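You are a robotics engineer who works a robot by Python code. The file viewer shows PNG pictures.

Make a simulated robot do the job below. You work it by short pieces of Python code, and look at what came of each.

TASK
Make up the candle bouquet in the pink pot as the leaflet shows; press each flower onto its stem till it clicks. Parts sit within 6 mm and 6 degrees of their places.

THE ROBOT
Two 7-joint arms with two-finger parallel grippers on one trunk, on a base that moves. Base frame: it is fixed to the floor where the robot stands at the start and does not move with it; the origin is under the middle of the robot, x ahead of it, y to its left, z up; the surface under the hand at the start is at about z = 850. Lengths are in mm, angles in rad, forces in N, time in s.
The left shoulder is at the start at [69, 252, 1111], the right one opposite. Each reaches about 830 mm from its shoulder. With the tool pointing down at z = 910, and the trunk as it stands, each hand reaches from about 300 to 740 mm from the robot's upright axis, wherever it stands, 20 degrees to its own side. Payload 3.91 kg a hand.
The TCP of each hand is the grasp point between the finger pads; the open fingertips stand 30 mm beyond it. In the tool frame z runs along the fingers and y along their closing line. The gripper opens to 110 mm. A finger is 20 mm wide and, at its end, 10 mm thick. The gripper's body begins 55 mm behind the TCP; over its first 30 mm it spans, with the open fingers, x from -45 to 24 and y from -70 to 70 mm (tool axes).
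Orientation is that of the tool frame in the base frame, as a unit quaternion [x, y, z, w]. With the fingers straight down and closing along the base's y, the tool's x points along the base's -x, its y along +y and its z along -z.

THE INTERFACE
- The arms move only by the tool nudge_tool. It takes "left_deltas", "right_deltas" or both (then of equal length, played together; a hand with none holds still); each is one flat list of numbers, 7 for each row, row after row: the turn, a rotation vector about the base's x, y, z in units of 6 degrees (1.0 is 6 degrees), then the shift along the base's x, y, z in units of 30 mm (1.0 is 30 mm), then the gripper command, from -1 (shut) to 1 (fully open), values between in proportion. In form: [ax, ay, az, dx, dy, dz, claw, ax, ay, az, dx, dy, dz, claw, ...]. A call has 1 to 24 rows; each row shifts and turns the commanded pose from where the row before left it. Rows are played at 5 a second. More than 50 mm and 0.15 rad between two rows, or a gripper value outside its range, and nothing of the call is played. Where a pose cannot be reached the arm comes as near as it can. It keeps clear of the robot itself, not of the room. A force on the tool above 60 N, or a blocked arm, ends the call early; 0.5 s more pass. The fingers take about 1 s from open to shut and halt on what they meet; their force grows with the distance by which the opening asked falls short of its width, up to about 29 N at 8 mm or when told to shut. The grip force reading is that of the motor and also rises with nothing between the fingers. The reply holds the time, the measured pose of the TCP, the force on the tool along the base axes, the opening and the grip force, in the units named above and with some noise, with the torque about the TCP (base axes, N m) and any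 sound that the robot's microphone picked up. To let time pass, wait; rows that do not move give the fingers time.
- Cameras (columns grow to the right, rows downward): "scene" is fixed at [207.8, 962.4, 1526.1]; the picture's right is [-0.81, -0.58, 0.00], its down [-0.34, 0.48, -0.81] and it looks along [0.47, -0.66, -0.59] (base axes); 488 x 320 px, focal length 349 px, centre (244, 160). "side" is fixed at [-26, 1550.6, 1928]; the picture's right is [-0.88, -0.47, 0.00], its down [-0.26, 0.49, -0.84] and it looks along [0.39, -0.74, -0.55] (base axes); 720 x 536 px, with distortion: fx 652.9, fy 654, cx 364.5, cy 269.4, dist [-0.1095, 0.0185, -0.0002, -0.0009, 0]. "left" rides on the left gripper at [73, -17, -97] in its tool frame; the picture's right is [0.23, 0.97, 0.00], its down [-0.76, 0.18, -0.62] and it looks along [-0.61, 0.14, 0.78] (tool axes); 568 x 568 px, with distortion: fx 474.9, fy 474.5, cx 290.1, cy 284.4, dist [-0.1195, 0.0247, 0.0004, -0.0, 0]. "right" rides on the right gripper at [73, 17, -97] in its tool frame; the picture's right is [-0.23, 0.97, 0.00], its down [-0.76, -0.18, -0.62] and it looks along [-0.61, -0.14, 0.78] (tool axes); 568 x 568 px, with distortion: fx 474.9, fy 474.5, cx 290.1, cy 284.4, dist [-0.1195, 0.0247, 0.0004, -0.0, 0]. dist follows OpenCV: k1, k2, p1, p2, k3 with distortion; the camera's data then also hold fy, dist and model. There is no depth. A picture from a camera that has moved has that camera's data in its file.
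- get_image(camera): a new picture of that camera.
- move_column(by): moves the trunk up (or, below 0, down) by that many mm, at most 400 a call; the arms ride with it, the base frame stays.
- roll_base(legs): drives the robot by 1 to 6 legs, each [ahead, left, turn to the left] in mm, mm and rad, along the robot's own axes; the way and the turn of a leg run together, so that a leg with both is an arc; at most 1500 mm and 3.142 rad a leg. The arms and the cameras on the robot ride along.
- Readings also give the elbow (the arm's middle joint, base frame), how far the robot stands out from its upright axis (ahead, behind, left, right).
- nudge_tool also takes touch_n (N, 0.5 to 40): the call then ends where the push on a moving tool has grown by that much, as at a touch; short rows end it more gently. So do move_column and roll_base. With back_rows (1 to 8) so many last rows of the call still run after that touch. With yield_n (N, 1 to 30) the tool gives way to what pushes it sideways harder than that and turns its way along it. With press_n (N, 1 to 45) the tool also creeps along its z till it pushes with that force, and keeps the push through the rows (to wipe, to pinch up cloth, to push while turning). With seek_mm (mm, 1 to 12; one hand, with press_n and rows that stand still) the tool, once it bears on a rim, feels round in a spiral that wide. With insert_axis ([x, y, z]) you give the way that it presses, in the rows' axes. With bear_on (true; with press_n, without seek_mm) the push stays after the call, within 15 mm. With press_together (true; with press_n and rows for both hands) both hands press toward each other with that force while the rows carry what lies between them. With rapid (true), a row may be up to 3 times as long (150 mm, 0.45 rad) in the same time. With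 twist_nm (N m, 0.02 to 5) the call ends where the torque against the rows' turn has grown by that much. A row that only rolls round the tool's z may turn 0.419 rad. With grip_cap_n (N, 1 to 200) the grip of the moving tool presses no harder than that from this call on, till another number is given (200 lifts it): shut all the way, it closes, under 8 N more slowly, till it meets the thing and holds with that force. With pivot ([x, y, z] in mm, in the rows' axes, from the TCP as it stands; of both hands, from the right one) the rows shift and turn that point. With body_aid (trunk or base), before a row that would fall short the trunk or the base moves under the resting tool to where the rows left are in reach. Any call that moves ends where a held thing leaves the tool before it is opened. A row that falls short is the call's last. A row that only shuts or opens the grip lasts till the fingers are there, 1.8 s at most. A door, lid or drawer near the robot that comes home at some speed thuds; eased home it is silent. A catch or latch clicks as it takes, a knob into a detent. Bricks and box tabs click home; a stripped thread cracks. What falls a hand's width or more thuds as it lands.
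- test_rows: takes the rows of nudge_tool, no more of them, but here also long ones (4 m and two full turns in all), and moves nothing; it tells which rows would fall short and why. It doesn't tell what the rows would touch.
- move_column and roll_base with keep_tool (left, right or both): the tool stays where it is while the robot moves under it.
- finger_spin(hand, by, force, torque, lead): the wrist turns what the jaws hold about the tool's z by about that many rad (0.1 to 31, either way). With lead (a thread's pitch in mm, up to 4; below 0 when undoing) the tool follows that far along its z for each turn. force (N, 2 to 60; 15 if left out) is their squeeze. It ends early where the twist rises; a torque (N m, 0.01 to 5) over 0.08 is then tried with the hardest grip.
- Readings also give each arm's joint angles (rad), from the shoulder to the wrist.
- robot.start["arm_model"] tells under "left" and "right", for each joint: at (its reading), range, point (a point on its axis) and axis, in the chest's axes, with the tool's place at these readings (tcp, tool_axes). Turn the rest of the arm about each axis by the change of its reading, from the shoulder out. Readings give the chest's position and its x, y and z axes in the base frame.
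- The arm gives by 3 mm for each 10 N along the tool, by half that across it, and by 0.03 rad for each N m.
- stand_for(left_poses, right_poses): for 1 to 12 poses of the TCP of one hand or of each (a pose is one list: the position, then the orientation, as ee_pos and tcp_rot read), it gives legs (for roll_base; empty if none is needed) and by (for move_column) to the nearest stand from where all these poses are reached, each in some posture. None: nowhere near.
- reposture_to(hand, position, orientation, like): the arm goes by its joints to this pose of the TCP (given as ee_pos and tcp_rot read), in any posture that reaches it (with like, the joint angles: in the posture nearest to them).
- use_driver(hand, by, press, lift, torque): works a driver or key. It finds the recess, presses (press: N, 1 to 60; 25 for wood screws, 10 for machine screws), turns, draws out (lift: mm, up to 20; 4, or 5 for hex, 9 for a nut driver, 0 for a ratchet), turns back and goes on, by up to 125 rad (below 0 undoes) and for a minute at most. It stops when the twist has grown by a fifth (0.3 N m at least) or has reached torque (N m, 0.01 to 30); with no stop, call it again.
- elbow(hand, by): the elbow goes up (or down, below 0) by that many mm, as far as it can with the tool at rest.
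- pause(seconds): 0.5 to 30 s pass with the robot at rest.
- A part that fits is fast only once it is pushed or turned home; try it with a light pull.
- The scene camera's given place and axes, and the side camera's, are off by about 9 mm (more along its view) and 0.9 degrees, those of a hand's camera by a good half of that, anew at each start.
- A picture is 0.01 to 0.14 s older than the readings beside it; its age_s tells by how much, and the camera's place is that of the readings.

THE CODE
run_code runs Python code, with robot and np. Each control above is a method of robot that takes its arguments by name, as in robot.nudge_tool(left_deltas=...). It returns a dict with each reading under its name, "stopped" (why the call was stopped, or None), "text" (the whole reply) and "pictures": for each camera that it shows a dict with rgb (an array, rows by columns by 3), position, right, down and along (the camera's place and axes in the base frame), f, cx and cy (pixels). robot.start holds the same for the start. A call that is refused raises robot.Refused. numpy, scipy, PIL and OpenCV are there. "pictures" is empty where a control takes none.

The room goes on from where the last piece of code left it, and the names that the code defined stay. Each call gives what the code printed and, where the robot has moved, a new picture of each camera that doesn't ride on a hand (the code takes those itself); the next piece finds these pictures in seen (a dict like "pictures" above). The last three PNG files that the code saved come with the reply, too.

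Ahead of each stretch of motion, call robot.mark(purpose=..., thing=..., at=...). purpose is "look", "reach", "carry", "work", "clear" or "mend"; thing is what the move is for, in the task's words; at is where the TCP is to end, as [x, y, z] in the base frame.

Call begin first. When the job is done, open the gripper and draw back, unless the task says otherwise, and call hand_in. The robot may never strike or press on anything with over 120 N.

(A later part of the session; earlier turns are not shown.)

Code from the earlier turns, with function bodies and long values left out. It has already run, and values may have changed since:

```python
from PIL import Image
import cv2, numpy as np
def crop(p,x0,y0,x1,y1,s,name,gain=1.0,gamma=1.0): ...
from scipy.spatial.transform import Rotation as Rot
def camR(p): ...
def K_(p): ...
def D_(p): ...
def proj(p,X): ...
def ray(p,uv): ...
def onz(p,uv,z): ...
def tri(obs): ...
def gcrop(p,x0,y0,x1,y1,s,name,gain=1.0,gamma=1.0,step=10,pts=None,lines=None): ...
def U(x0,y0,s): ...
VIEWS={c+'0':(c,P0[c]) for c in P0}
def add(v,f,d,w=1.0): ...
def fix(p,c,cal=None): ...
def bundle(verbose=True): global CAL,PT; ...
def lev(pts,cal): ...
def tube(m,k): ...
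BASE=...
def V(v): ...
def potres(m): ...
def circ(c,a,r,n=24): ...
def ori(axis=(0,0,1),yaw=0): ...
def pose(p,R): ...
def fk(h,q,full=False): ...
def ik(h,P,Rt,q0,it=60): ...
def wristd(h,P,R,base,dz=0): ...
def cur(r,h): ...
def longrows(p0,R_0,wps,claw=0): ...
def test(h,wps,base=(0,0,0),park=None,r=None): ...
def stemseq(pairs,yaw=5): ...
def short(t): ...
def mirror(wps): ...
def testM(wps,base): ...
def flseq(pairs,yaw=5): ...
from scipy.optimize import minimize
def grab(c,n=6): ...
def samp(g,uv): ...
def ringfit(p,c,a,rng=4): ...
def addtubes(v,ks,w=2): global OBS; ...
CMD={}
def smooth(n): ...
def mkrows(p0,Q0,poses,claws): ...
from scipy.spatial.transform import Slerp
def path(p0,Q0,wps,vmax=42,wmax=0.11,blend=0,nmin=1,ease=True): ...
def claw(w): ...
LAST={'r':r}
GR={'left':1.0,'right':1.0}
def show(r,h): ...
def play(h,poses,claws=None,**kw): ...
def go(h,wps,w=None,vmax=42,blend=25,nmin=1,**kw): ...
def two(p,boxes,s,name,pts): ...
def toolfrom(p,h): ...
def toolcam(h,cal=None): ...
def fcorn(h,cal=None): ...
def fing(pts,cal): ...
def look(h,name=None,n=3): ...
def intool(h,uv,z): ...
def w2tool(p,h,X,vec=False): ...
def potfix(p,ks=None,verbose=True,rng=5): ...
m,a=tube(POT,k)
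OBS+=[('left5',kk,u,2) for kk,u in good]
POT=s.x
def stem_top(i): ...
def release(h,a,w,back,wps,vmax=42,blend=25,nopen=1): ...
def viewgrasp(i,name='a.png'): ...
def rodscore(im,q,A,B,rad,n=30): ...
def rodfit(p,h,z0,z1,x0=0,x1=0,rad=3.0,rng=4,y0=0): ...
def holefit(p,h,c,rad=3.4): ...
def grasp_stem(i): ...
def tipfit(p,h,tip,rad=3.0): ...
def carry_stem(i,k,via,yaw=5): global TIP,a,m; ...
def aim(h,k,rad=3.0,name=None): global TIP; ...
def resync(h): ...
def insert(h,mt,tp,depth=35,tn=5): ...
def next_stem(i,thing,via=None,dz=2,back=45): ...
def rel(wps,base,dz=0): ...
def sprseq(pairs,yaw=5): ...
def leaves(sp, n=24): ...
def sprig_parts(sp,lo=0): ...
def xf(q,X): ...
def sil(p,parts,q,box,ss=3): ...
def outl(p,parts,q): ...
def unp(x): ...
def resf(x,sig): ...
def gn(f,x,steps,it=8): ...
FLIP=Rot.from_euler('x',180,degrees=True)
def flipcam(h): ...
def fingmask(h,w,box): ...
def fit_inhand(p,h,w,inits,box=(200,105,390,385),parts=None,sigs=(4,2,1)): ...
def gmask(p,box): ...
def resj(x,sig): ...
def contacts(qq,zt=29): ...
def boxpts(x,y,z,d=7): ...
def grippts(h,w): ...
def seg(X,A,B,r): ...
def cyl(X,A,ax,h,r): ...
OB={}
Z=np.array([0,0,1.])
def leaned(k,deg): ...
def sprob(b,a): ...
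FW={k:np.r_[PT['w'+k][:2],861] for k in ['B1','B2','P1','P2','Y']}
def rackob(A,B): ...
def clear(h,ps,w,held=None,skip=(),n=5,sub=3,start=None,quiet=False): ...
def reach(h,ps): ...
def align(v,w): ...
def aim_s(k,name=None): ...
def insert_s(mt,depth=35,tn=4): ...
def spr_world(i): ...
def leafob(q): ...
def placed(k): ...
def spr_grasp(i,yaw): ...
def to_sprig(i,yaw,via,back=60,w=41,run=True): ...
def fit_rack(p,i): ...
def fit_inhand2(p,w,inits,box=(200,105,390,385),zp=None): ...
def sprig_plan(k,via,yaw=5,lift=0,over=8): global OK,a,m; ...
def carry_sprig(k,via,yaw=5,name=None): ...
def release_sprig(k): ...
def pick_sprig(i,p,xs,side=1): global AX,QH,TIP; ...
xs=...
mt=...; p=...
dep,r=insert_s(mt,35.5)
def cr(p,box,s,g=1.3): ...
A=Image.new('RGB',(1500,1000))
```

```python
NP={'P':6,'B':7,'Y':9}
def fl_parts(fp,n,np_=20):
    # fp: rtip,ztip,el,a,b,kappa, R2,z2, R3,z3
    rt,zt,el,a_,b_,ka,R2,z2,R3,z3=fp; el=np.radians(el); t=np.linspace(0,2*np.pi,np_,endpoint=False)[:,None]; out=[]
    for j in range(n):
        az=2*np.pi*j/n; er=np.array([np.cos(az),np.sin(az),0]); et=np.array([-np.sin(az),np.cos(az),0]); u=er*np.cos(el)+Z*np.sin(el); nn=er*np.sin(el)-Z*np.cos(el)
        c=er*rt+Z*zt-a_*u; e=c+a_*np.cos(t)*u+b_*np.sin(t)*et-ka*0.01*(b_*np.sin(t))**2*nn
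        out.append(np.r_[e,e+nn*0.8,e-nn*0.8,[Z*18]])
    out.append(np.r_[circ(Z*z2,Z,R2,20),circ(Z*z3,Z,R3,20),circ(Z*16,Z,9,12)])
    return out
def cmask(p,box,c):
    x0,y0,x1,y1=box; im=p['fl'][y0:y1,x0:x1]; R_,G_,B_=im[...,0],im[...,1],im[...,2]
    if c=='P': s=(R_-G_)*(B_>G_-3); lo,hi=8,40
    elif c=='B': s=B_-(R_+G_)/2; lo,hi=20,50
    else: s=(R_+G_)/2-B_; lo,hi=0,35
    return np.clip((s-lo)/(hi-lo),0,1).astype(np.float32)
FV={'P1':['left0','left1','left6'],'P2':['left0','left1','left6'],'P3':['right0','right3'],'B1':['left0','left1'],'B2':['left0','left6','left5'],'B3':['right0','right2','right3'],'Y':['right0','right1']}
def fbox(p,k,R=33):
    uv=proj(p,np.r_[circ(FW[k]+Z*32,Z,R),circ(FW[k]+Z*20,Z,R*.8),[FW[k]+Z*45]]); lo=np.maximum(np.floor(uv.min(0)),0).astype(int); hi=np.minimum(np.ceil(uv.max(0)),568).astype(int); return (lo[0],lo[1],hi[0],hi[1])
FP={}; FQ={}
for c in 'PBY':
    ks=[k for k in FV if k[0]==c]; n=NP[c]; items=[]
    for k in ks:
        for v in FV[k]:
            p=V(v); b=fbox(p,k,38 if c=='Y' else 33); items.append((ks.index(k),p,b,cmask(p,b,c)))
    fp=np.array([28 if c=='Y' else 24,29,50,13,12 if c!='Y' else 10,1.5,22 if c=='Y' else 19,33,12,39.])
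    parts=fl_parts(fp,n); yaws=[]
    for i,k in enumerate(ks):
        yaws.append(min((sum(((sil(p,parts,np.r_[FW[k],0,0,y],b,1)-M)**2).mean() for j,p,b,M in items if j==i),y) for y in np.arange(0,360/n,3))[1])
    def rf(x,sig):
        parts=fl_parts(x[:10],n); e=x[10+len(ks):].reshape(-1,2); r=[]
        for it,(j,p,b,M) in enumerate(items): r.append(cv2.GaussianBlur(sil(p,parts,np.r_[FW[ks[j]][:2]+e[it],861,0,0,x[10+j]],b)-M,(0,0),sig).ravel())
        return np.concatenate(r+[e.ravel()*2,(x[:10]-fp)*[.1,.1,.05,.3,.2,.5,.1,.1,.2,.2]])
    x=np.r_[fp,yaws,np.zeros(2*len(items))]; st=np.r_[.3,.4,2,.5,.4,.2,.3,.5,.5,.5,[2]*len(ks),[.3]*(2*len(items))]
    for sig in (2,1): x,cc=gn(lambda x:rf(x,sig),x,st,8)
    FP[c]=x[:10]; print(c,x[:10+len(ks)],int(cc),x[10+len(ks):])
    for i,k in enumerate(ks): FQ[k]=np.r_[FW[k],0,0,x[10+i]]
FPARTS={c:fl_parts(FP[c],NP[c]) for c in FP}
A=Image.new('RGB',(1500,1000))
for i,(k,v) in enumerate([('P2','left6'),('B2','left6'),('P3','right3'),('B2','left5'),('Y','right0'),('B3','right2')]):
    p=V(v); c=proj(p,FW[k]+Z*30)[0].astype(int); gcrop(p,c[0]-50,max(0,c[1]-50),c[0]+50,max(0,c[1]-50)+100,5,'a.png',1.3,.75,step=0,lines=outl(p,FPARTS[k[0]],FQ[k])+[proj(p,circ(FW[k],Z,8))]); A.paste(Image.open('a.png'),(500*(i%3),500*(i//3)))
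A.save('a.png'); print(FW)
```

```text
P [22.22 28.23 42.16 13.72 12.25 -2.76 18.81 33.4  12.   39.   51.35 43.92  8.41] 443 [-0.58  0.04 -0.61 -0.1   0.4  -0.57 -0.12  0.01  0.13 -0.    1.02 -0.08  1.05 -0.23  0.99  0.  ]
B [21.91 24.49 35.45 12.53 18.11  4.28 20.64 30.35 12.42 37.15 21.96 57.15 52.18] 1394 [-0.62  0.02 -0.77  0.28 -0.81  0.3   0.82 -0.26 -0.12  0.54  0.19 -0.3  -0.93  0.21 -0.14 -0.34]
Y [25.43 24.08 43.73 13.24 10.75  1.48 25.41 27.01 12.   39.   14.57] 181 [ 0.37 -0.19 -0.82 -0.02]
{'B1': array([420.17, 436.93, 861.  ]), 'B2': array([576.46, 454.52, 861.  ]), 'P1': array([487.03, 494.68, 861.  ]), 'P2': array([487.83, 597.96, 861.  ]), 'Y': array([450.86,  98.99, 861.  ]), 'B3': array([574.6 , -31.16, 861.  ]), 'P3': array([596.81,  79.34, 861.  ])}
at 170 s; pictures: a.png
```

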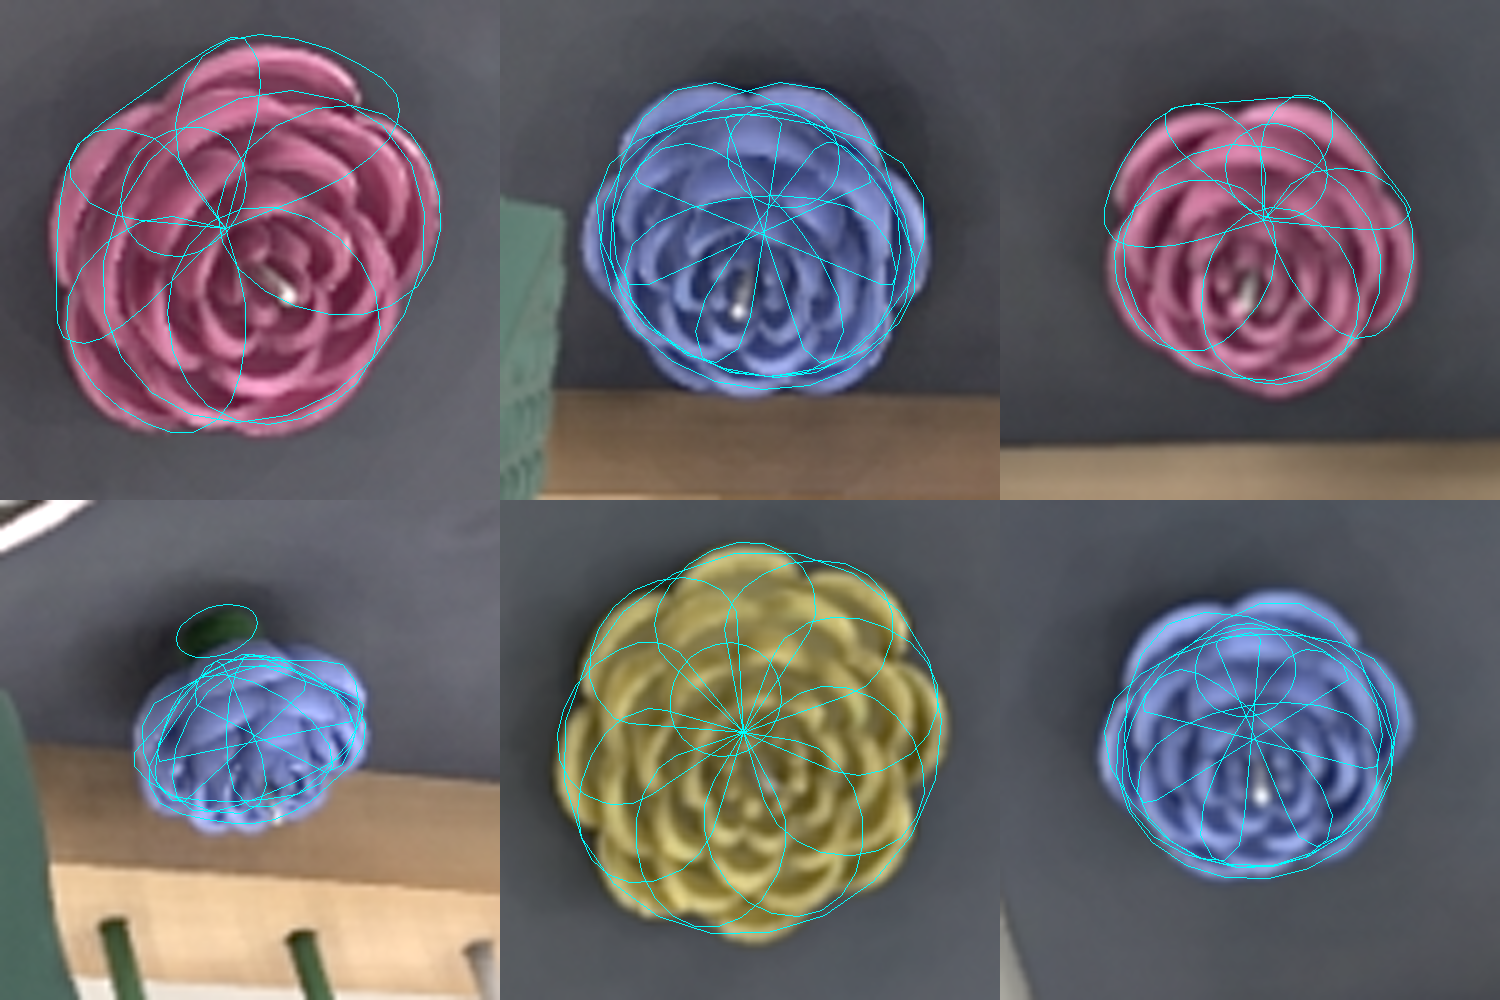

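```python
for k in ['Ta','Tb','Tc','Td','Te','Tf']:
    m_,a0=tube(POT,k); _,a_=leaned(k,2.2); b_=m_-a0*22+a_*14
    OB['sp'+k]=sprob(b_,a_)
FR={'B':24,'P':24,'Y':27}
def flob(b,a_,R): return lambda X:np.minimum.reduce([cyl(X,b,a_,18,8),cyl(X,b+a_*14,a_,8,R*.75),cyl(X,b+a_*21,a_,14,R),cyl(X,b+a_*35,a_,6,R*.7),cyl(X,b+a_*40,a_,5,2)])
for k in FW: OB['f'+k]=flob(FW[k],Z,FR[k[0]])
OUT={'T0':142,'TA':112,'TC':112,'TE':112,'TB':82,'TD':82,'TF':82}
def flpts(R): return np.concatenate([circ(Z*z,Z,r,16) for z,r in [(0,7.5),(14,R*.7),(22,R),(33,R),(40,R*.6),(44,1)]])
HT=44
save=dict(OB)
plan=[('right','B3','TD'),('left','B1','TF'),('left','B2','TB'),('left','P1','TA'),('left','P2','TE'),('right','P3','TC'),('right','Y','T0')]
for h,fk_,k in plan:
    R_=FR[fk_[0]]; g=FW[fk_]+Z*HT; OB.pop('f'+fk_); out=[]
    for yaw in range(-90,91,15):
        Q=ori(yaw=yaw); out.append(int(clear(h,[(g,Q)],2*R_+14,start=(g+Z*100,Q),sub=5,quiet=True)))
    print(fk_,'pick ',out)
    m_,a_=tube(POT,k); f=m_+a_*(OUT[k]-13+HT); out=[]
    for yaw in range(-90,91,15):
        Q=ori(a_,yaw); out.append(int(clear(h,[(f,Q)],2*R_+6,start=(f+a_*40,Q),sub=4,quiet=True,skip=['stem'+k])))
    print(fk_,k,'place',out)
    OB['on'+k]=flob(m_+a_*(OUT[k]-13),leaned(k,1)[1],R_)
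print(list(range(-90,91,15)))
OB.clear(); OB.update(save)
```

```text
B3 pick  [34, 34, 35, 39, 43, 43, 42, 44, 51, 43, 37, 34, 34]
B3 TD place [9, 2, 2, 2, 2, 1, 2, 1, 4, 12, 20, 18, 9]
B1 pick  [4, 1, -7, -6, -1, 0, -3, -1, -3, -8, -7, -8, -3]
B1 TF place [2, 1, 2, 1, 4, 12, 20, 18, 9, 2, 2, 2, 2]
B2 pick  [-3, -4, -3, 0, 6, 14, 24, 10, 11, 3, -1, -4, -3]
B2 TB place [4, 12, 20, 18, 9, 2, 2, 2, 2, 1, 2, 1, 4]
P1 pick  [61, 56, 43, 33, 29, 33, 34, 33, 37, 29, 10, 13, 17]
P1 TA place [15, 12, 12, 12, 12, 12, 12, 12, 12, 17, 24, 21, 15]
P2 pick  [69, 68, 69, 73, 78, 84, 94, 89, 81, 76, 72, 69, 69]
P2 TE place [12, 17, 24, 21, 15, 12, 12, 12, 12, 12, 12, 12, 12]
P3 pick  [6, 6, 6, 9, 16, 24, 35, 31, 21, 13, 8, 6, 6]
P3 TC place [12, 12, 12, 12, 12, 17, 24, 21, 15, 12, 12, 12, 12]
Y pick  [-7, -6, -6, -6, 0, 10, 14, 11, 2, 6, 8, 15, 29]
Y T0 place [14, 13, 13, 13, 14, 13, 13, 13, 14, 13, 13, 13, 14]
[-90, -75, -60, -45, -30, -15, 0, 15, 30, 45, 60, 75, 90]
at 170 s; pictures: none, as the robot has not moved
```

```python
def to_flower(h,k,yaw,via,back=60,w0=None,w=62,run=True,hover=45,Qg=None,skip=()):
    g=FW[k]+Z*HT; Q=Qg or ori(yaw=yaw); P,Q0=CMD[h]; ax=Q0.apply([0,0,-1]); w0=w0 or (GR[h]+1)*55
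    wp=([(P+ax*back,Q0)] if back else [])+[(np.array(v[:3],float),Slerp([0,1],Rot.concatenate([Q0,Q]))(v[3])) for v in via]+[(g+Z*(hover+25),Q),(g+Z*hover,Q)]
    ps=path(P,Q0,wp,blend=15); n0=3 if back else 0
    c0=clear(h,ps[:n0],w0,n=3,skip=skip) if n0 else 99
    c1=clear(h,ps[n0:],w,n=3,start=ps[n0-1] if n0 else None); clear(h,[(g,Q)],w,start=ps[-1],sub=6,n=3); ok=reach(h,ps+[(g,Q)])
    if ok and min(c0,c1)>1 and run:
        robot.mark(purpose="reach",thing={'B':'blue','P':'pink','Y':'yellow'}[k[0]]+" flower",at=list(g))
        return play(h,ps,[claw(w0)]*n0+[claw(w)]*(len(ps)-n0))
def wick(p,uv0,R=9):
    x0,y0=int(uv0[0]-R),int(uv0[1]-R); im=p['fl'][y0:y0+2*R+1,x0:x0+2*R+1]; g=cv2.GaussianBlur(im.min(2),(0,0),1.0)
    j,i=np.unravel_index(np.argmax(g),g.shape); yy,xx=np.mgrid[:g.shape[0],:g.shape[1]]
    w=np.clip(g-(g.max()*0.8),0,None)*((yy-j)**2+(xx-i)**2<25)
    return np.array([x0+(w*xx).sum()/w.sum(),y0+(w*yy).sum()/w.sum()])
def see_flower(h,k,name='a.png',view=None,R=9):
    p=look(h,view,5); W=w2tool(p,h,FW[k]+Z*43); uv=wick(p,proj(p,FW[k]+Z*43)[0],R); o=intool(h,uv,W[2]); print('wick pred',W,'seen',o,uv)
    q=toolcam(h); c=uv.astype(int); dz=w2tool(p,h,-Z,True)
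    gcrop(p,c[0]-115,max(0,c[1]-135),c[0]+115,c[1]+85,4,name,1.3,.75,step=20,pts=[uv],lines=[proj(q,circ(o+dz*(43-z),dz,r,40)) for z,r in [(27,23 if k[0]!='Y' else 26),(0,7.5)]])
    if view: OBS.append((view,'w'+k,uv,1.5))
    return p,o
r=to_flower('right','B3',65,[(540,100,1030,.5)],skip=['spTc'])
if r: p,o=see_flower('right','B3',view='right7')
```

```text
clear [('finger-stemTD', 7.5, 0), ('finger-stemTC', 19.3, 0), ('body-stemTC', 24.4, 0)]
clear [('finger-spTc', 5.4, 0), ('finger-fB3', 23.0, 7), ('finger-stemTC', 35.6, 0)]
clear [('finger-fB3', 7.1, 0), ('finger-rackR', 36.5, 0), ('body-fB3', 54.0, 0)]
reach 12 ok
right t 172.3 stop None pos [574.3 -31.6 948.4] err [-0.3  -0.44 -1.6 ] rot err [ 0.04  0.16 -0.  ] F [0.3, -0.1, -0.7] w 61.9 gf 0.1
   ["right joints allow a turn about the tool's z of: [3.316, -2.618]"]
wick pred [ 1.62 -1.07 45.92] seen [-1.37  0.38 45.92] [293.52 210.55]
at 172 s; pictures: scene, side, a.png
```

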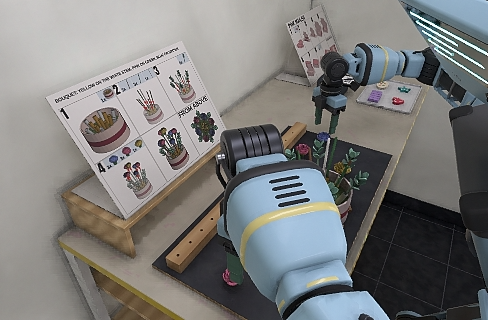

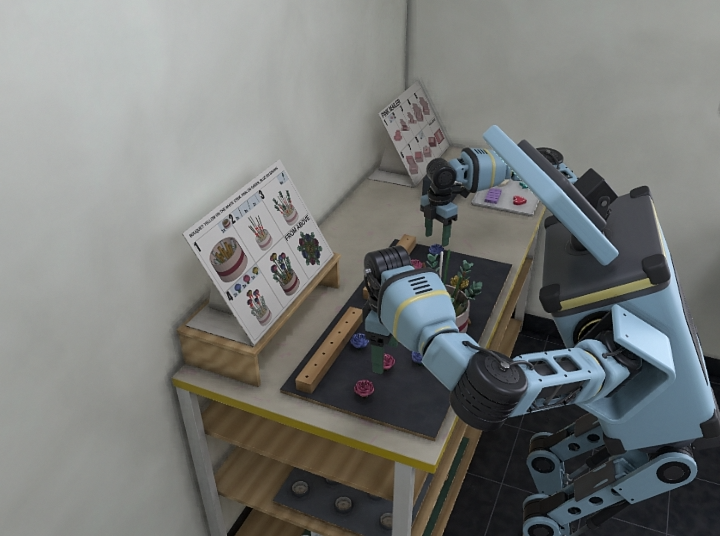

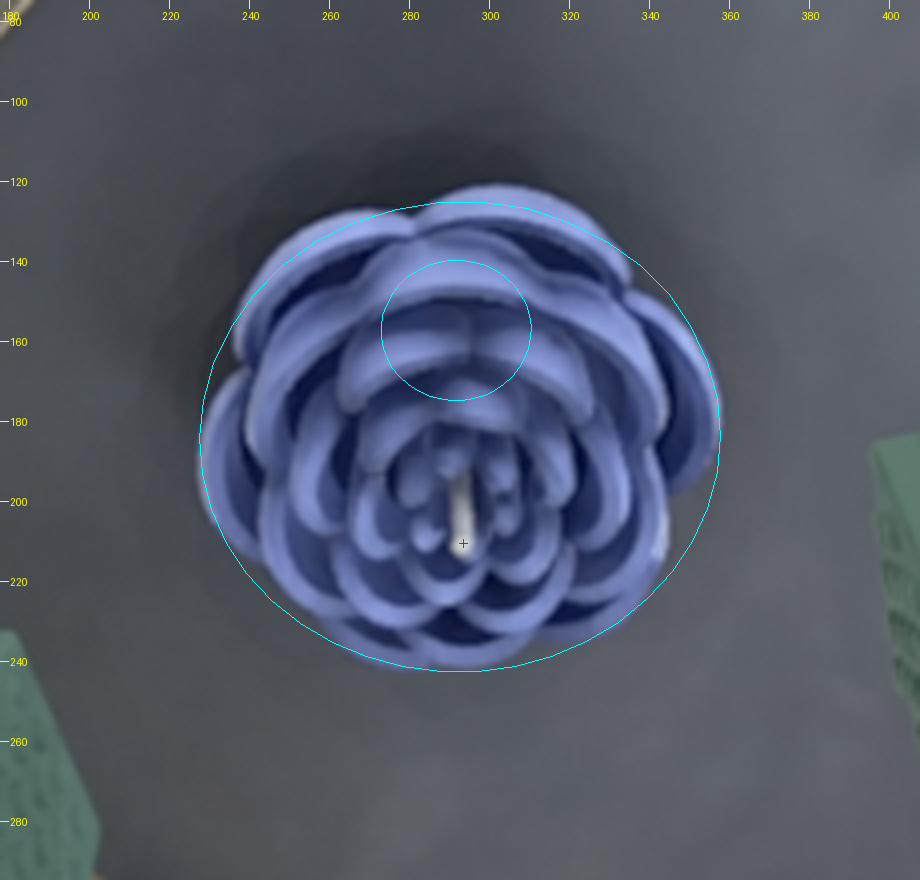

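```python
X,e=tri([(V(v),uv) for v,kk,uv,w in OBS if kk=='wB3']); print(X,e)
WH={'B':44.5,'P':43.3,'Y':43}
def see_flower(h,k,name='a.png',view=None,R=9,guess=None):
    p=look(h,view,5); H=WH[k[0]]; W=w2tool(p,h,FW[k]+Z*H); q=toolcam(h)
    uv=wick(p,proj(q,W if guess is None else guess)[0],R); o=intool(h,uv,W[2]); print('wick pred',W,'seen',o,uv)
    c=uv.astype(int); dz=w2tool(p,h,-Z,True)
    gcrop(p,c[0]-125,max(0,c[1]-155),c[0]+125,c[1]+75,4,name,1.3,.75,step=20,pts=[uv],lines=[proj(q,circ(o+dz*(H-z),dz,r,40)) for z,r in [(27,23 if k[0]!='Y' else 26),(0,7.5)]])
    if view: OBS.append((view,'w'+k,uv,1.5))
    return p,o
p,o=see_flower('right','B3',guess=o)
def descend(h,k,o):
    P,Q=CMD[h]; zt=HT-WH[k[0]]; g=P+Q.apply([o[0],o[1],o[2]-zt])
    robot.mark(purpose="reach",thing={'B':'blue','P':'pink','Y':'yellow'}[k[0]]+" flower",at=list(g))
    ps=path(P,Q,[(P+Q.apply([o[0],o[1],8]),Q),(g,Q)],vmax=16,blend=3); play(h,ps)
    return see_flower(h,k,guess=[0,0,zt],R=14)
resync('right'); p,o=descend('right','B3',o)
```

```text
[573.14 -30.29 907.98] [array([0. , 0.6]), array([1.2, 0.7]), array([-0.3, -1.5]), array([-1.1, -1.5])]
wick pred [ 1.62 -1.06 44.42] seen [-0.38  0.58 44.42] [293.5  210.13]
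right t 173.7 stop None pos [574.3 -31.1 904. ] err [ 0.31 -1.26 -0.24] rot err [ 0.04  0.16 -0.  ] F [0.2, 0.3, -0.9] w 61.9 gf 0.1
   ["right joints allow a turn about the tool's z of: [3.316, -2.618]"]
wick pred [ 0.6  -0.69 -1.87] seen [ 0.88  1.22 -1.87] [297.74 299.39]
at 174 s; pictures: scene, side, a.png
```

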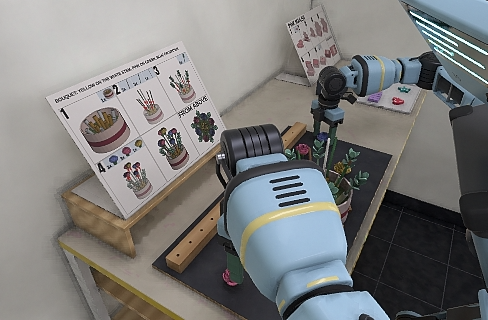

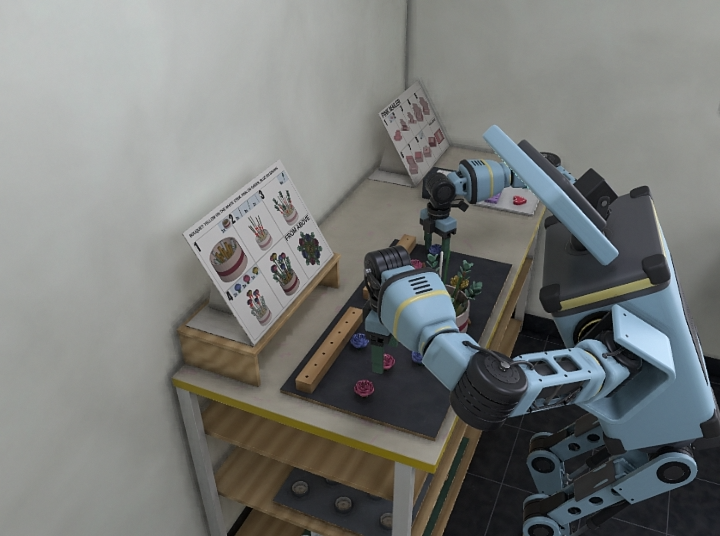

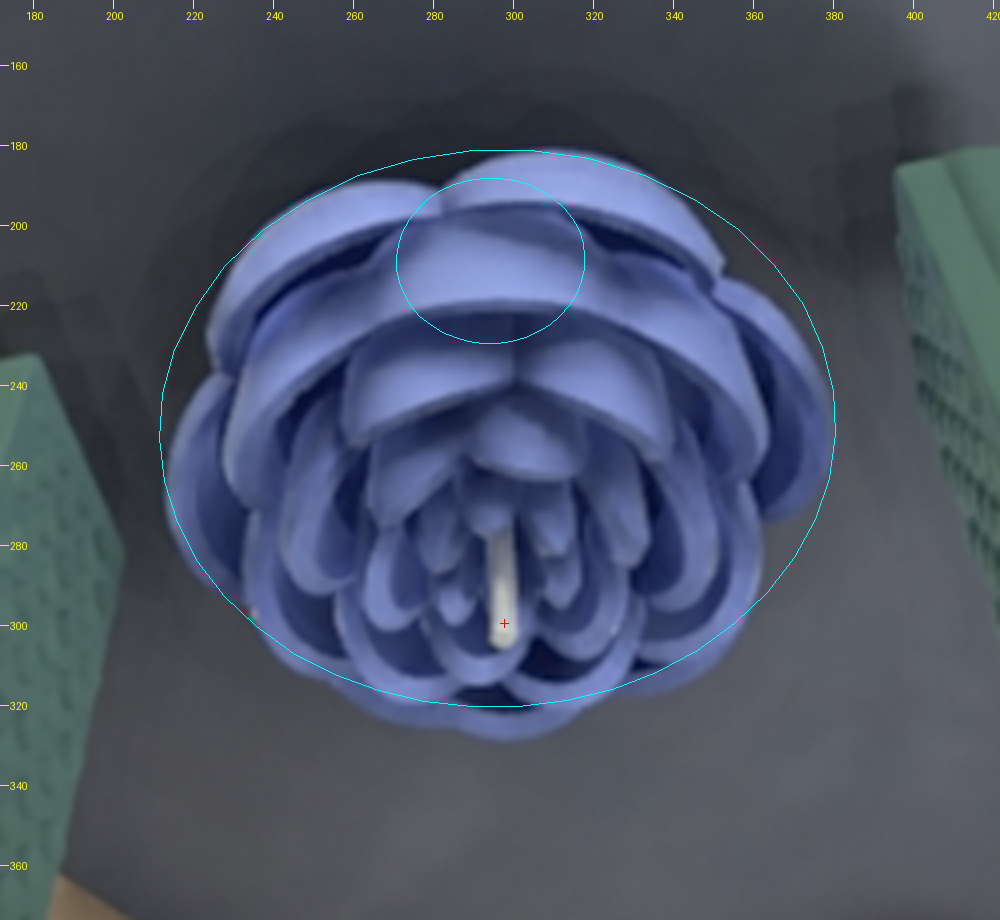

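```python
def wicktop(p,uv0,R=12):
    # lowest end of the pale wick in the picture, minus its radius
    x0,y0=int(uv0[0]-R),int(uv0[1]-R); im=cv2.resize(p['fl'][y0:y0+2*R+1,x0:x0+2*R+1],None,fx=4,fy=4,interpolation=cv2.INTER_CUBIC)
    s=im.min(2)-1.0*(im.max(2)-im.min(2)); s=cv2.GaussianBlur(s,(0,0),2); M=(s>np.percentile(s,50)+0.45*(s.max()-np.percentile(s,50))).astype(np.uint8)
    n,lab=cv2.connectedComponents(M); M=lab==lab.flat[np.argmax(s)]; dt=cv2.distanceTransform(M.astype(np.uint8),cv2.DIST_L2,5)
    ys,xs_=np.nonzero(dt>0.8*dt.max()); sel=ys>=ys.max()-3
    return np.array([x0+(xs_[sel].mean()+.5)/4-.5,y0+(ys[sel].mean()+.5)/4-.5])
pre_p=p; u0=wicktop(p,(297.7,299)); o=intool('right',u0,o[2]); print(u0,o)
def close_flower(h,k,o,cap=18):
    P,Q=CMD[h]; d=Q.apply([0,o[1],0])
    if abs(o[1])>0.5: play(h,[(P+d,Q)]*2,claw(2*FR[k[0]]+5))
    r=play(h,[CMD[h]],-1,grip_cap_n=cap); p=look(h,None,5)
    u=wicktop(p,proj(toolcam(h),[o[0],0,o[2]])[0]); o2=intool(h,u,o[2]); print('after closing wick',o2,u)
    q=toolcam(h); c=u.astype(int)
    gcrop(p,c[0]-125,max(0,c[1]-155),c[0]+125,c[1]+75,4,'b.png',1.3,.75,step=20,pts=[u],lines=[proj(q,circ(o2+Z*(WH[k[0]]-z),Z,r,40)) for z,r in [(27,23 if k[0]!='Y' else 26),(0,7.5)]])
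    return p,o2,r
p,o2,r=close_flower('right','B3',o)
```

```text
[297.55 302.2 ] [ 0.02  0.98 -1.87]
right t 175.2 stop None pos [573.3 -29.  903.6] err [ 0.19  0.42 -0.64] rot err [ 0.04  0.16 -0.  ] F [1.0, -0.4, -0.2] w 52.8 gf 0.0
   ["right joints allow a turn about the tool's z of: [3.316, -2.618]"]
right t 176.0 stop None pos [573.3 -29.  903.7] err [ 0.19  0.42 -0.54] rot err [ 0.04  0.16 -0.  ] F [-0.4, 0.1, -0.7] w 43.4 gf 15.7
   ["right joints allow a turn about the tool's z of: [3.316, -2.618]"]
after closing wick [ 0.81  0.14 -1.87] [293.48 300.42]
at 176 s; pictures: scene, side, b.png
```

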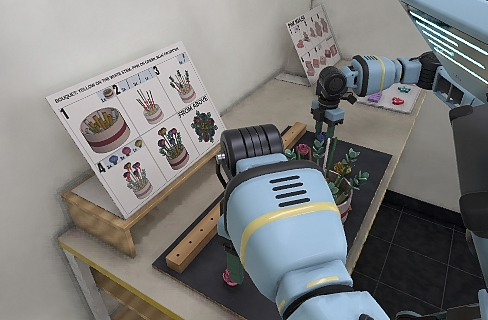

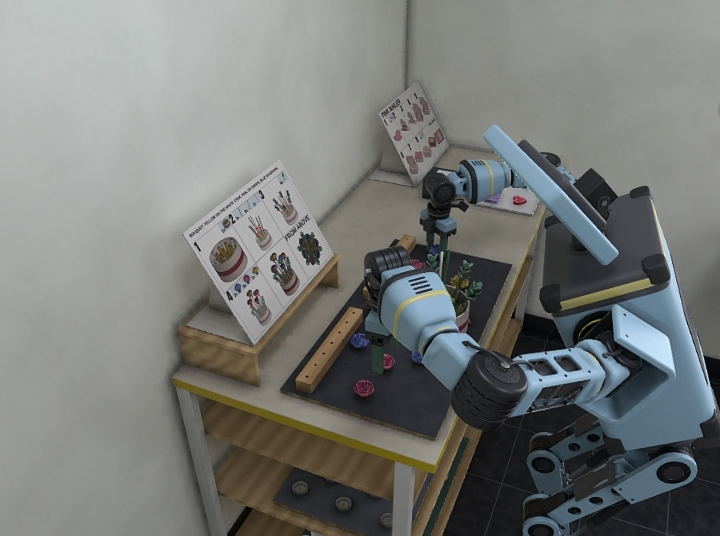

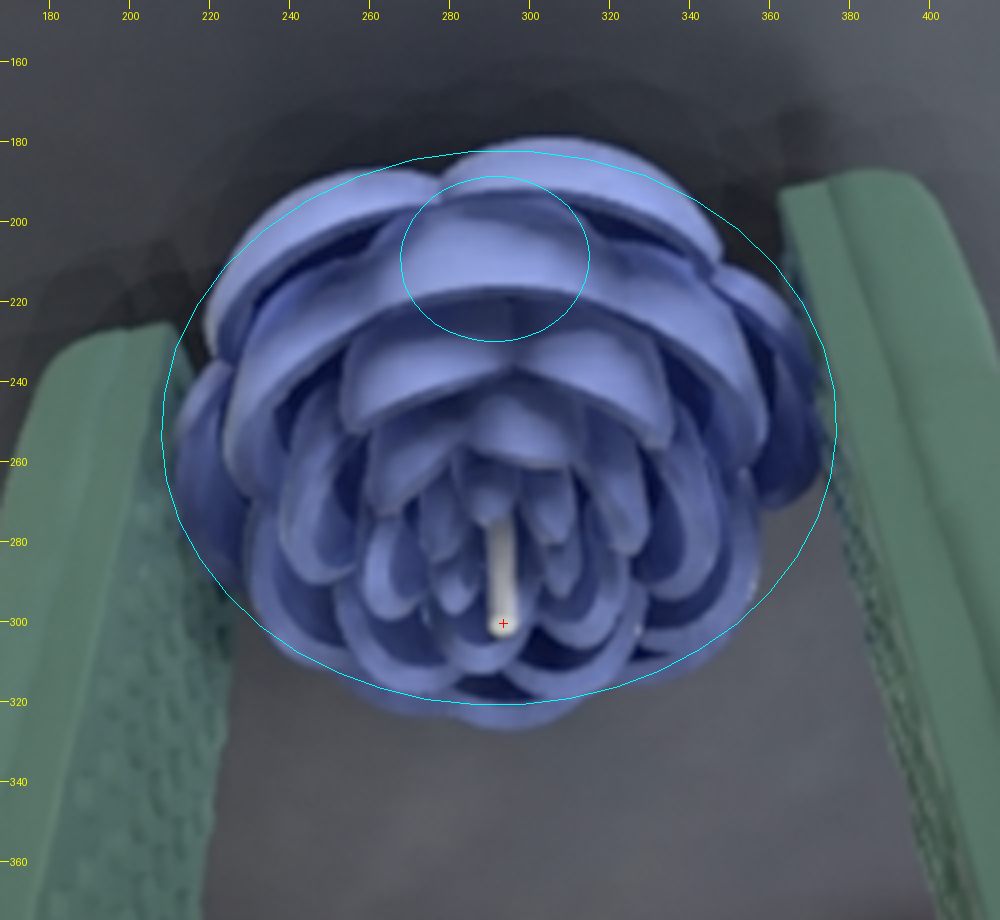

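```python
NM={'B':'blue flower','P':'pink flower','Y':'yellow flower'}
def carry_flower(h,fk_,k,via,yaw,stand=32,run=True,lift=40):
    global m,a,SK
    P,Q0=CMD[h]; m,a0=tube(POT,k); _,a=leaned(k,0.7); Q=ori(a,yaw)*align(AXF,Z); top=m+a*OUT[k]; pre=top+a*stand-Q.apply(BASE); w=[]
    for x,y,z,t in via:
        Qi=Slerp([0,1],Rot.concatenate([Q0,Q]))(t); w.append((np.array([x,y,z])-Qi.apply(BASE),Qi))
    ps=[(P+Z*z,Q0) for z in (5,18)]+path(P+Z*18,Q0,[(P+Z*lift,Q0)]+w+[(pre+a*6,Q),(pre,Q)],blend=15,vmax=40)
    held=BASE+align(Z,AXF).apply(FLIP.apply(flpts(FR[fk_[0]]))); OB.pop('f'+fk_,None)
    c0=clear(h,ps,46,held,n=4); c1=clear(h,[(pre-a*(stand+14),Q)],2*FR[fk_[0]]+5,held,start=(pre,Q),n=3,skip=['stem'+k],sub=5)
    ok=reach(h,ps+[(pre-a*(stand+16),Q)])
    if ok and c0>3 and c1>2 and run:
        robot.mark(purpose="carry",thing=NM[fk_[0]],at=list(pre-a*stand))
        play(h,ps); return True
def topfit(p,h,T,ax):
    q=toolcam(h); im=p['fl']; e1=np.cross([0,1.,0],ax); e1/=np.linalg.norm(e1); e2=np.cross(ax,e1)
    t=np.radians(np.linspace(110,250,20))[:,None]; ring=np.cos(t)*e1+np.sin(t)*e2
    def f(d):
        c=T+e1*d[0]+e2*d[1]; o=proj(q,c+ring*2.6); n=proj(q,c+ring*1.6)
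        s1=np.minimum(np.linalg.norm(np.stack([samp(im[...,k],o)-samp(im[...,k],n) for k in range(3)],1),axis=1),60).mean()
        return -(s1+rodscore(im,q,c+ax*4,c+ax*25,3.0,12)*0.7)
    best=min((f((x,y)),x,y) for x in np.arange(-5,5.1,.4) for y in np.arange(-5,5.1,.4))
    s=minimize(f,best[1:],method='Nelder-Mead',options=dict(initial_simplex=np.array(best[1:])+np.array([[0,0],[.2,0],[0,.2]]),xatol=.02))
    return T+e1*s.x[0]+e2*s.x[1],-s.fun
def aim_f(h,fk_,k):
    p=look(h,None,6); q=toolcam(h)
    try: d,good=potfix(p,verbose=True)
    except Exception as e: d=np.zeros(3); print('no pot fix')
    T0=w2tool(p,h,m+d+a*OUT[k]); ax=w2tool(p,h,-a,True); T,sc=topfit(p,h,T0,ax); M=w2tool(p,h,m+d)
    u=wicktop(p,proj(q,WK_)[0]); print('wick now',intool(h,u,WK_[2]),'was',WK_)
    sa=(M-T)/np.linalg.norm(M-T); print('top pred',T0,'seen',T,int(sc),'stem axis deg',sa[:2]*57.3,'base',BASE)
    c=proj(q,T)[0].astype(int)
    gcrop(p,c[0]-70,max(0,c[1]-95),c[0]+70,c[1]+35,7,'a.png',1.3,.7,step=20,lines=[proj(q,circ(T,ax,2.0)),proj(q,circ(M,ax,7))])
    gcrop(p,60,0,520,400,2,'b.png',1.3,.75,step=20)
    return T,sa
WK_=o2; BASE=np.array([o2[0],o2[1],o2[2]+WH['B']]); AXF=Z.copy(); print(BASE)
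resync('right')
if carry_flower('right','B3','TD',[(570,0,950,0),(555,130,1045,.5),(525,225,1062,.9)],65): T,sa=aim_f('right','B3','TD')
```

```text
[ 0.81  0.14 42.63]
clear [('held-stemTD', 31.8, 13), ('finger-stemT0', 38.6, 13), ('held-spTc', 39.3, 11), ('held-spTd', 41.9, 13)]
clear [('held-spTd', 16.6, 0), ('held-spTc', 16.6, 0), ('finger-spTd', 20.3, 0)]
reach 15 ok
right t 179.4 stop None pos [ 518.   247.2 1098.9] err [1.71 1.2  1.57] rot err [-0.25  0.11  0.14] F [-0.1, -1.0, 0.2] w 43.4 gf 15.6
   ["right joints allow a turn about the tool's z of: [3.316, -3.142]"]
pot shift [-1.    1.55 -0.05] [('T0', 187, [-0.0, -0.1]), ('TA', 155, [0.0, 0.2]), ('TC', 139, [0.3, 0.0]), ('TD', 83, [0.0, -0.1]), ('TE', 67, [-0.1, -0.1]), ('Td', 82, [-0.1, -0.3]), ('Te', 105, [-0.2, 0.1]), ('Tf', 85, [0.2, 0.1])]
wick now [ 0.74  0.11 -1.87] was [ 0.81  0.14 -1.87]
top pred [ 2.1   0.01 76.2 ] seen [ 0.66 -4.63 76.2 ] 64 stem axis deg [0.63 3.3 ] base [ 0.81  0.14 42.63]
at 179 s; pictures: scene, side, a.png, b.png
```

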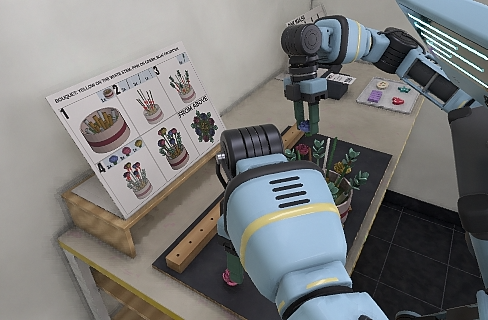

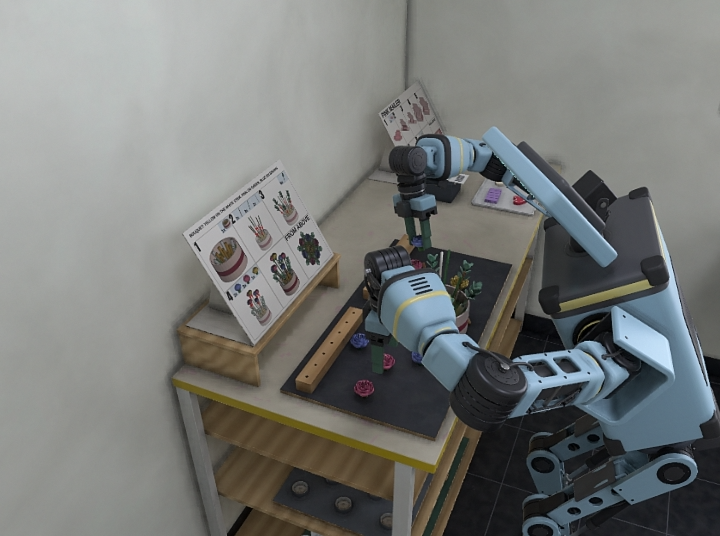

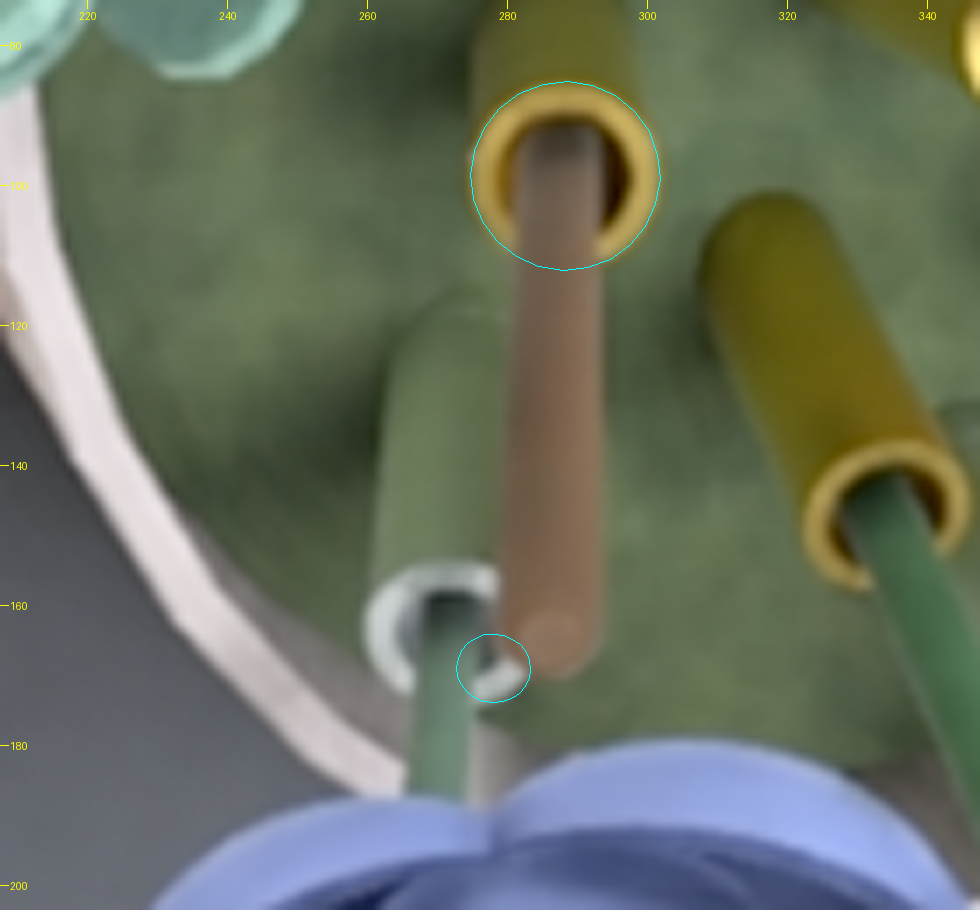

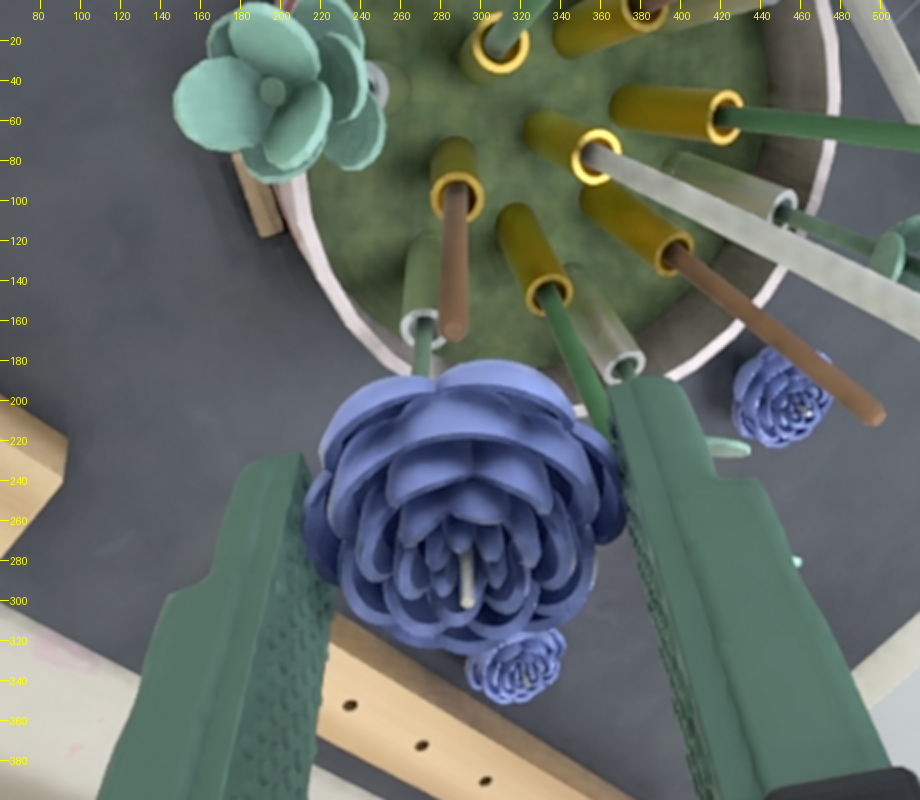

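```python
T=intool('right',(286.3,164.6),76.2); print(T)
def lower(h,T,more=16,tn=4):
    global GAP,P1_,AXW
    P,Q=CMD[h]; GAP=(T-BASE)@AXF; lat=T-BASE-GAP*AXF; print('lat',lat,'gap',GAP); AXW=Q.apply(AXF)
    P1_=P+Q.apply(lat)+AXW*GAP   # socket mouth at the stem's top
    robot.mark(purpose="work",thing="flower on its stem",at=list(P1_+AXW*12))
    play(h,[(P1_-AXW*(GAP-6),Q),(P1_-AXW*(GAP*0.5),Q),(P1_-AXW*8,Q)])
    return play(h,[(P1_+AXW*s,Q) for s in np.arange(-5,more+.1,3)],touch_n=tn)
resync('right'); Pr0=toolfrom(grab('right',1),'right')[0]
r=lower('right',T)
def state(h,name='a.png'):
    p=look(h,None,5); r=LAST['r']; P=(cur(r,h)[0]+toolfrom(grab(h,1),h)[0])/2; q=toolcam(h)
    u=wicktop(p,proj(q,WK_)[0],16); print('engaged',(P-P1_)@AXW,'wick',intool(h,u,WK_[2]),'was',WK_,u,'M',r[h+'_moment'])
    gcrop(p,160,40,430,340,3,name,1.3,.75,step=20,pts=[u]); return p
p=state('right')
S=fix(grab('scene',10),'scene'); c=proj(S,m+a*82)[0].astype(int); gcrop(S,c[0]-30,c[1]-40,c[0]+30,c[1]+30,13,'b.png',1.3,.75,pts=proj(S,[m+a*82]))
```

```text
[ 1.7 -1.2 76.2]
lat [ 0.89 -1.34  0.  ] gap 33.57187235304187
right t 180.4 stop None pos [ 510.4  247.6 1073.1] err [-1.23 -2.16 -0.8 ] rot err [-0.25  0.12  0.04] F [-0.6, 0.8, -0.7] w 43.4 gf 16.5
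   ["right joints allow a turn about the tool's z of: [3.316, -3.142]"]
right t 181.8 stop stopped in row 5 (right hand): the force on the tool changed by as much as was asked; the commanded pose now lies on the row's line, as far along as the tool got pos [ 508.4  247.6 1065. ] err [ 2.67 -4.97 14.2 ] rot err [-0.25  0.11  0.14] F [0.3, -0.2, 0.2] w 43.4 gf 16.4
   ["right joints allow a turn about the tool's z of: [3.316, -3.142]", "stopped in row 5 (right hand): the force on the tool changed by as much as was asked; the commanded pose now lies on the row's line, as far along as the tool got"]
engaged 1.3298608637063642 wick [ 0.8   0.12 -1.87] was [ 0.81  0.14 -1.87] [293.43 300.47] M [0.01, -0.01, 0.03]
at 182 s; pictures: scene, side, a.png, b.png
```

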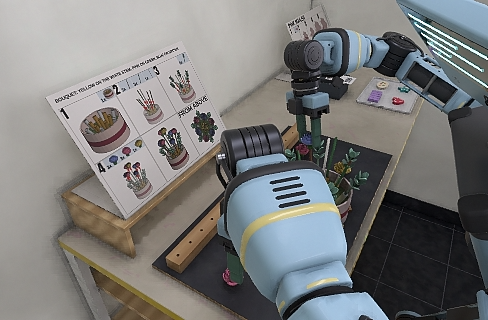

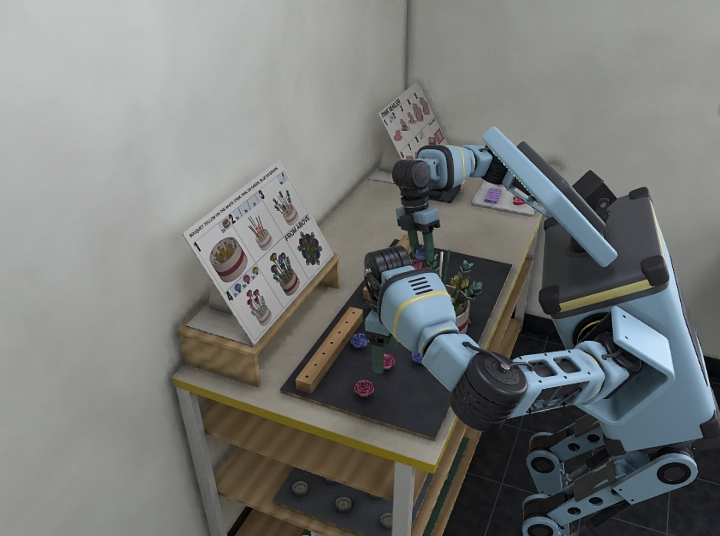

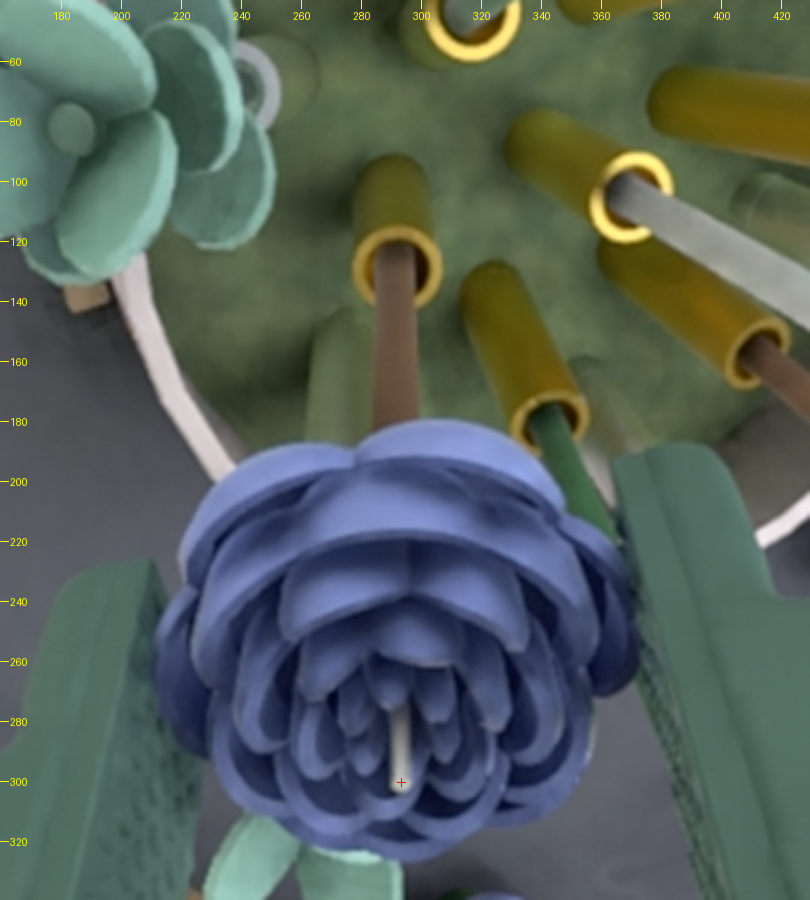

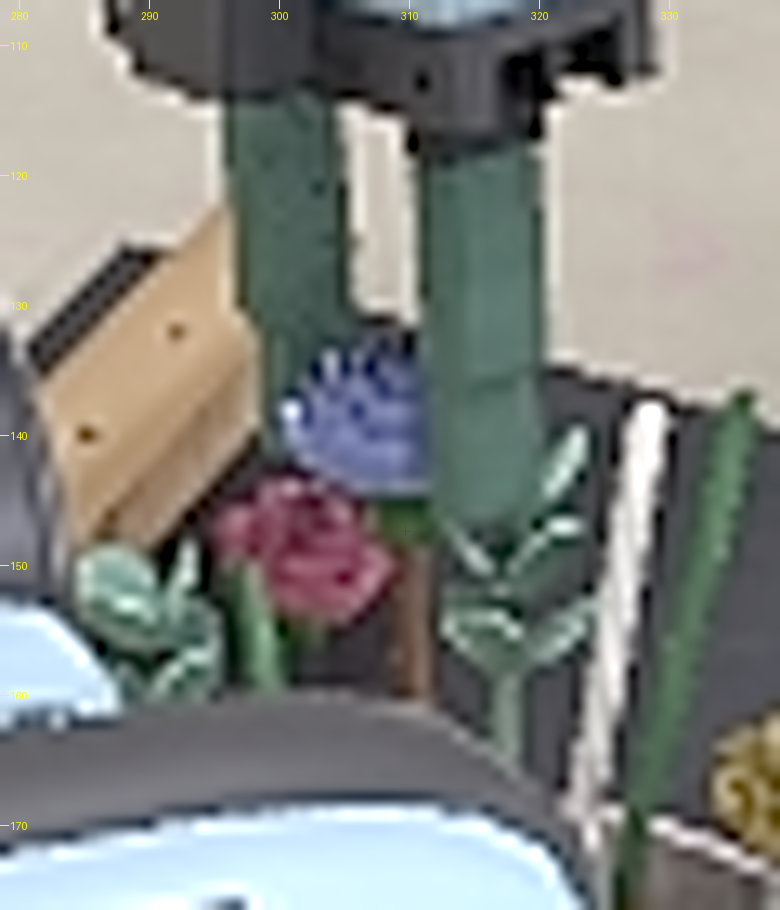

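```python
d,good=potfix(p); print('mouth',w2tool(p,'right',m+d)); print(rodfit(p,'right',70,110,1,1.5,3.0,3))
Qa=ori(a,65); CMD['right']=(CMD['right'][0],Qa)
robot.mark(purpose="work",thing="blue flower",at=list(P1_+AXW*12))
r=play('right',[CMD['right']]*8,press_n=12)
print(r['text'][-400:])
p=state('right'); d,good=potfix(p); print('mouth',w2tool(p,'right',m+d))
```

```text
pot shift [-0.38  0.61  0.5 ] [('T0', 169, [0.0, -0.0]), ('TA', 135, [-0.0, -0.0]), ('TB', 61, [-0.2, -0.0]), ('TC', 148, [0.2, 0.0]), ('TD', 73, [-0.1, 0.2]), ('Tf', 116, [0.0, -0.1])]
mouth [ -2.23   0.73 122.61]
(array([0.54, 0.96]), np.float64(43.539546966552734))
right t 183.6 stop None pos [ 503.5  249.2 1054. ] err [ -4.9   1.6 -11. ] rot err [ 0.17 -0.15 -0.09] F [2.8, -0.8, 11.6] w 43.4 gf 15.9
   ["right joints allow a turn about the tool's z of: [3.316, -3.142]", 'heard: snap']
1, 1.595, 2.103, -1.651, 0.124]
right_elbow: [421.8, -52.0, 1193.8]
right joints allow a turn about the tool's z of: [3.316, -3.142]
trunk travel left (down, up): [-371.0, 143.0]
robot x, y, heading: [-8.5, 275.7, 0.229]
stands out: [593.0, 301.0, 560.0, 483.0]
chest position: [40.5, 286.6, 1116.8]
chest axes: [[0.8506, 0.1954, -0.4882], [-0.224, 0.9746, 0.0], [0.4758, 0.1094, 0.8727]]
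heard: snap
engaged 12.92469427438028 wick [ 0.98  0.05 -1.87] was [ 0.81  0.14 -1.87] [292.97 299.98] M [0.08, 0.09, 0.02]
pot shift [0.7  0.32 0.31] [('T0', 162, [-0.1, -0.1]), ('TA', 124, [-0.2, 0.3]), ('TB', 56, [0.1, 0.1]), ('TC', 149, [0.2, -0.1]), ('TD', 72, [-0.2, -0.1]), ('Tf', 109, [0.2, -0.0])]
mouth [ -1.56  -0.17 111.28]
at 184 s; pictures: scene, side, a.png
```

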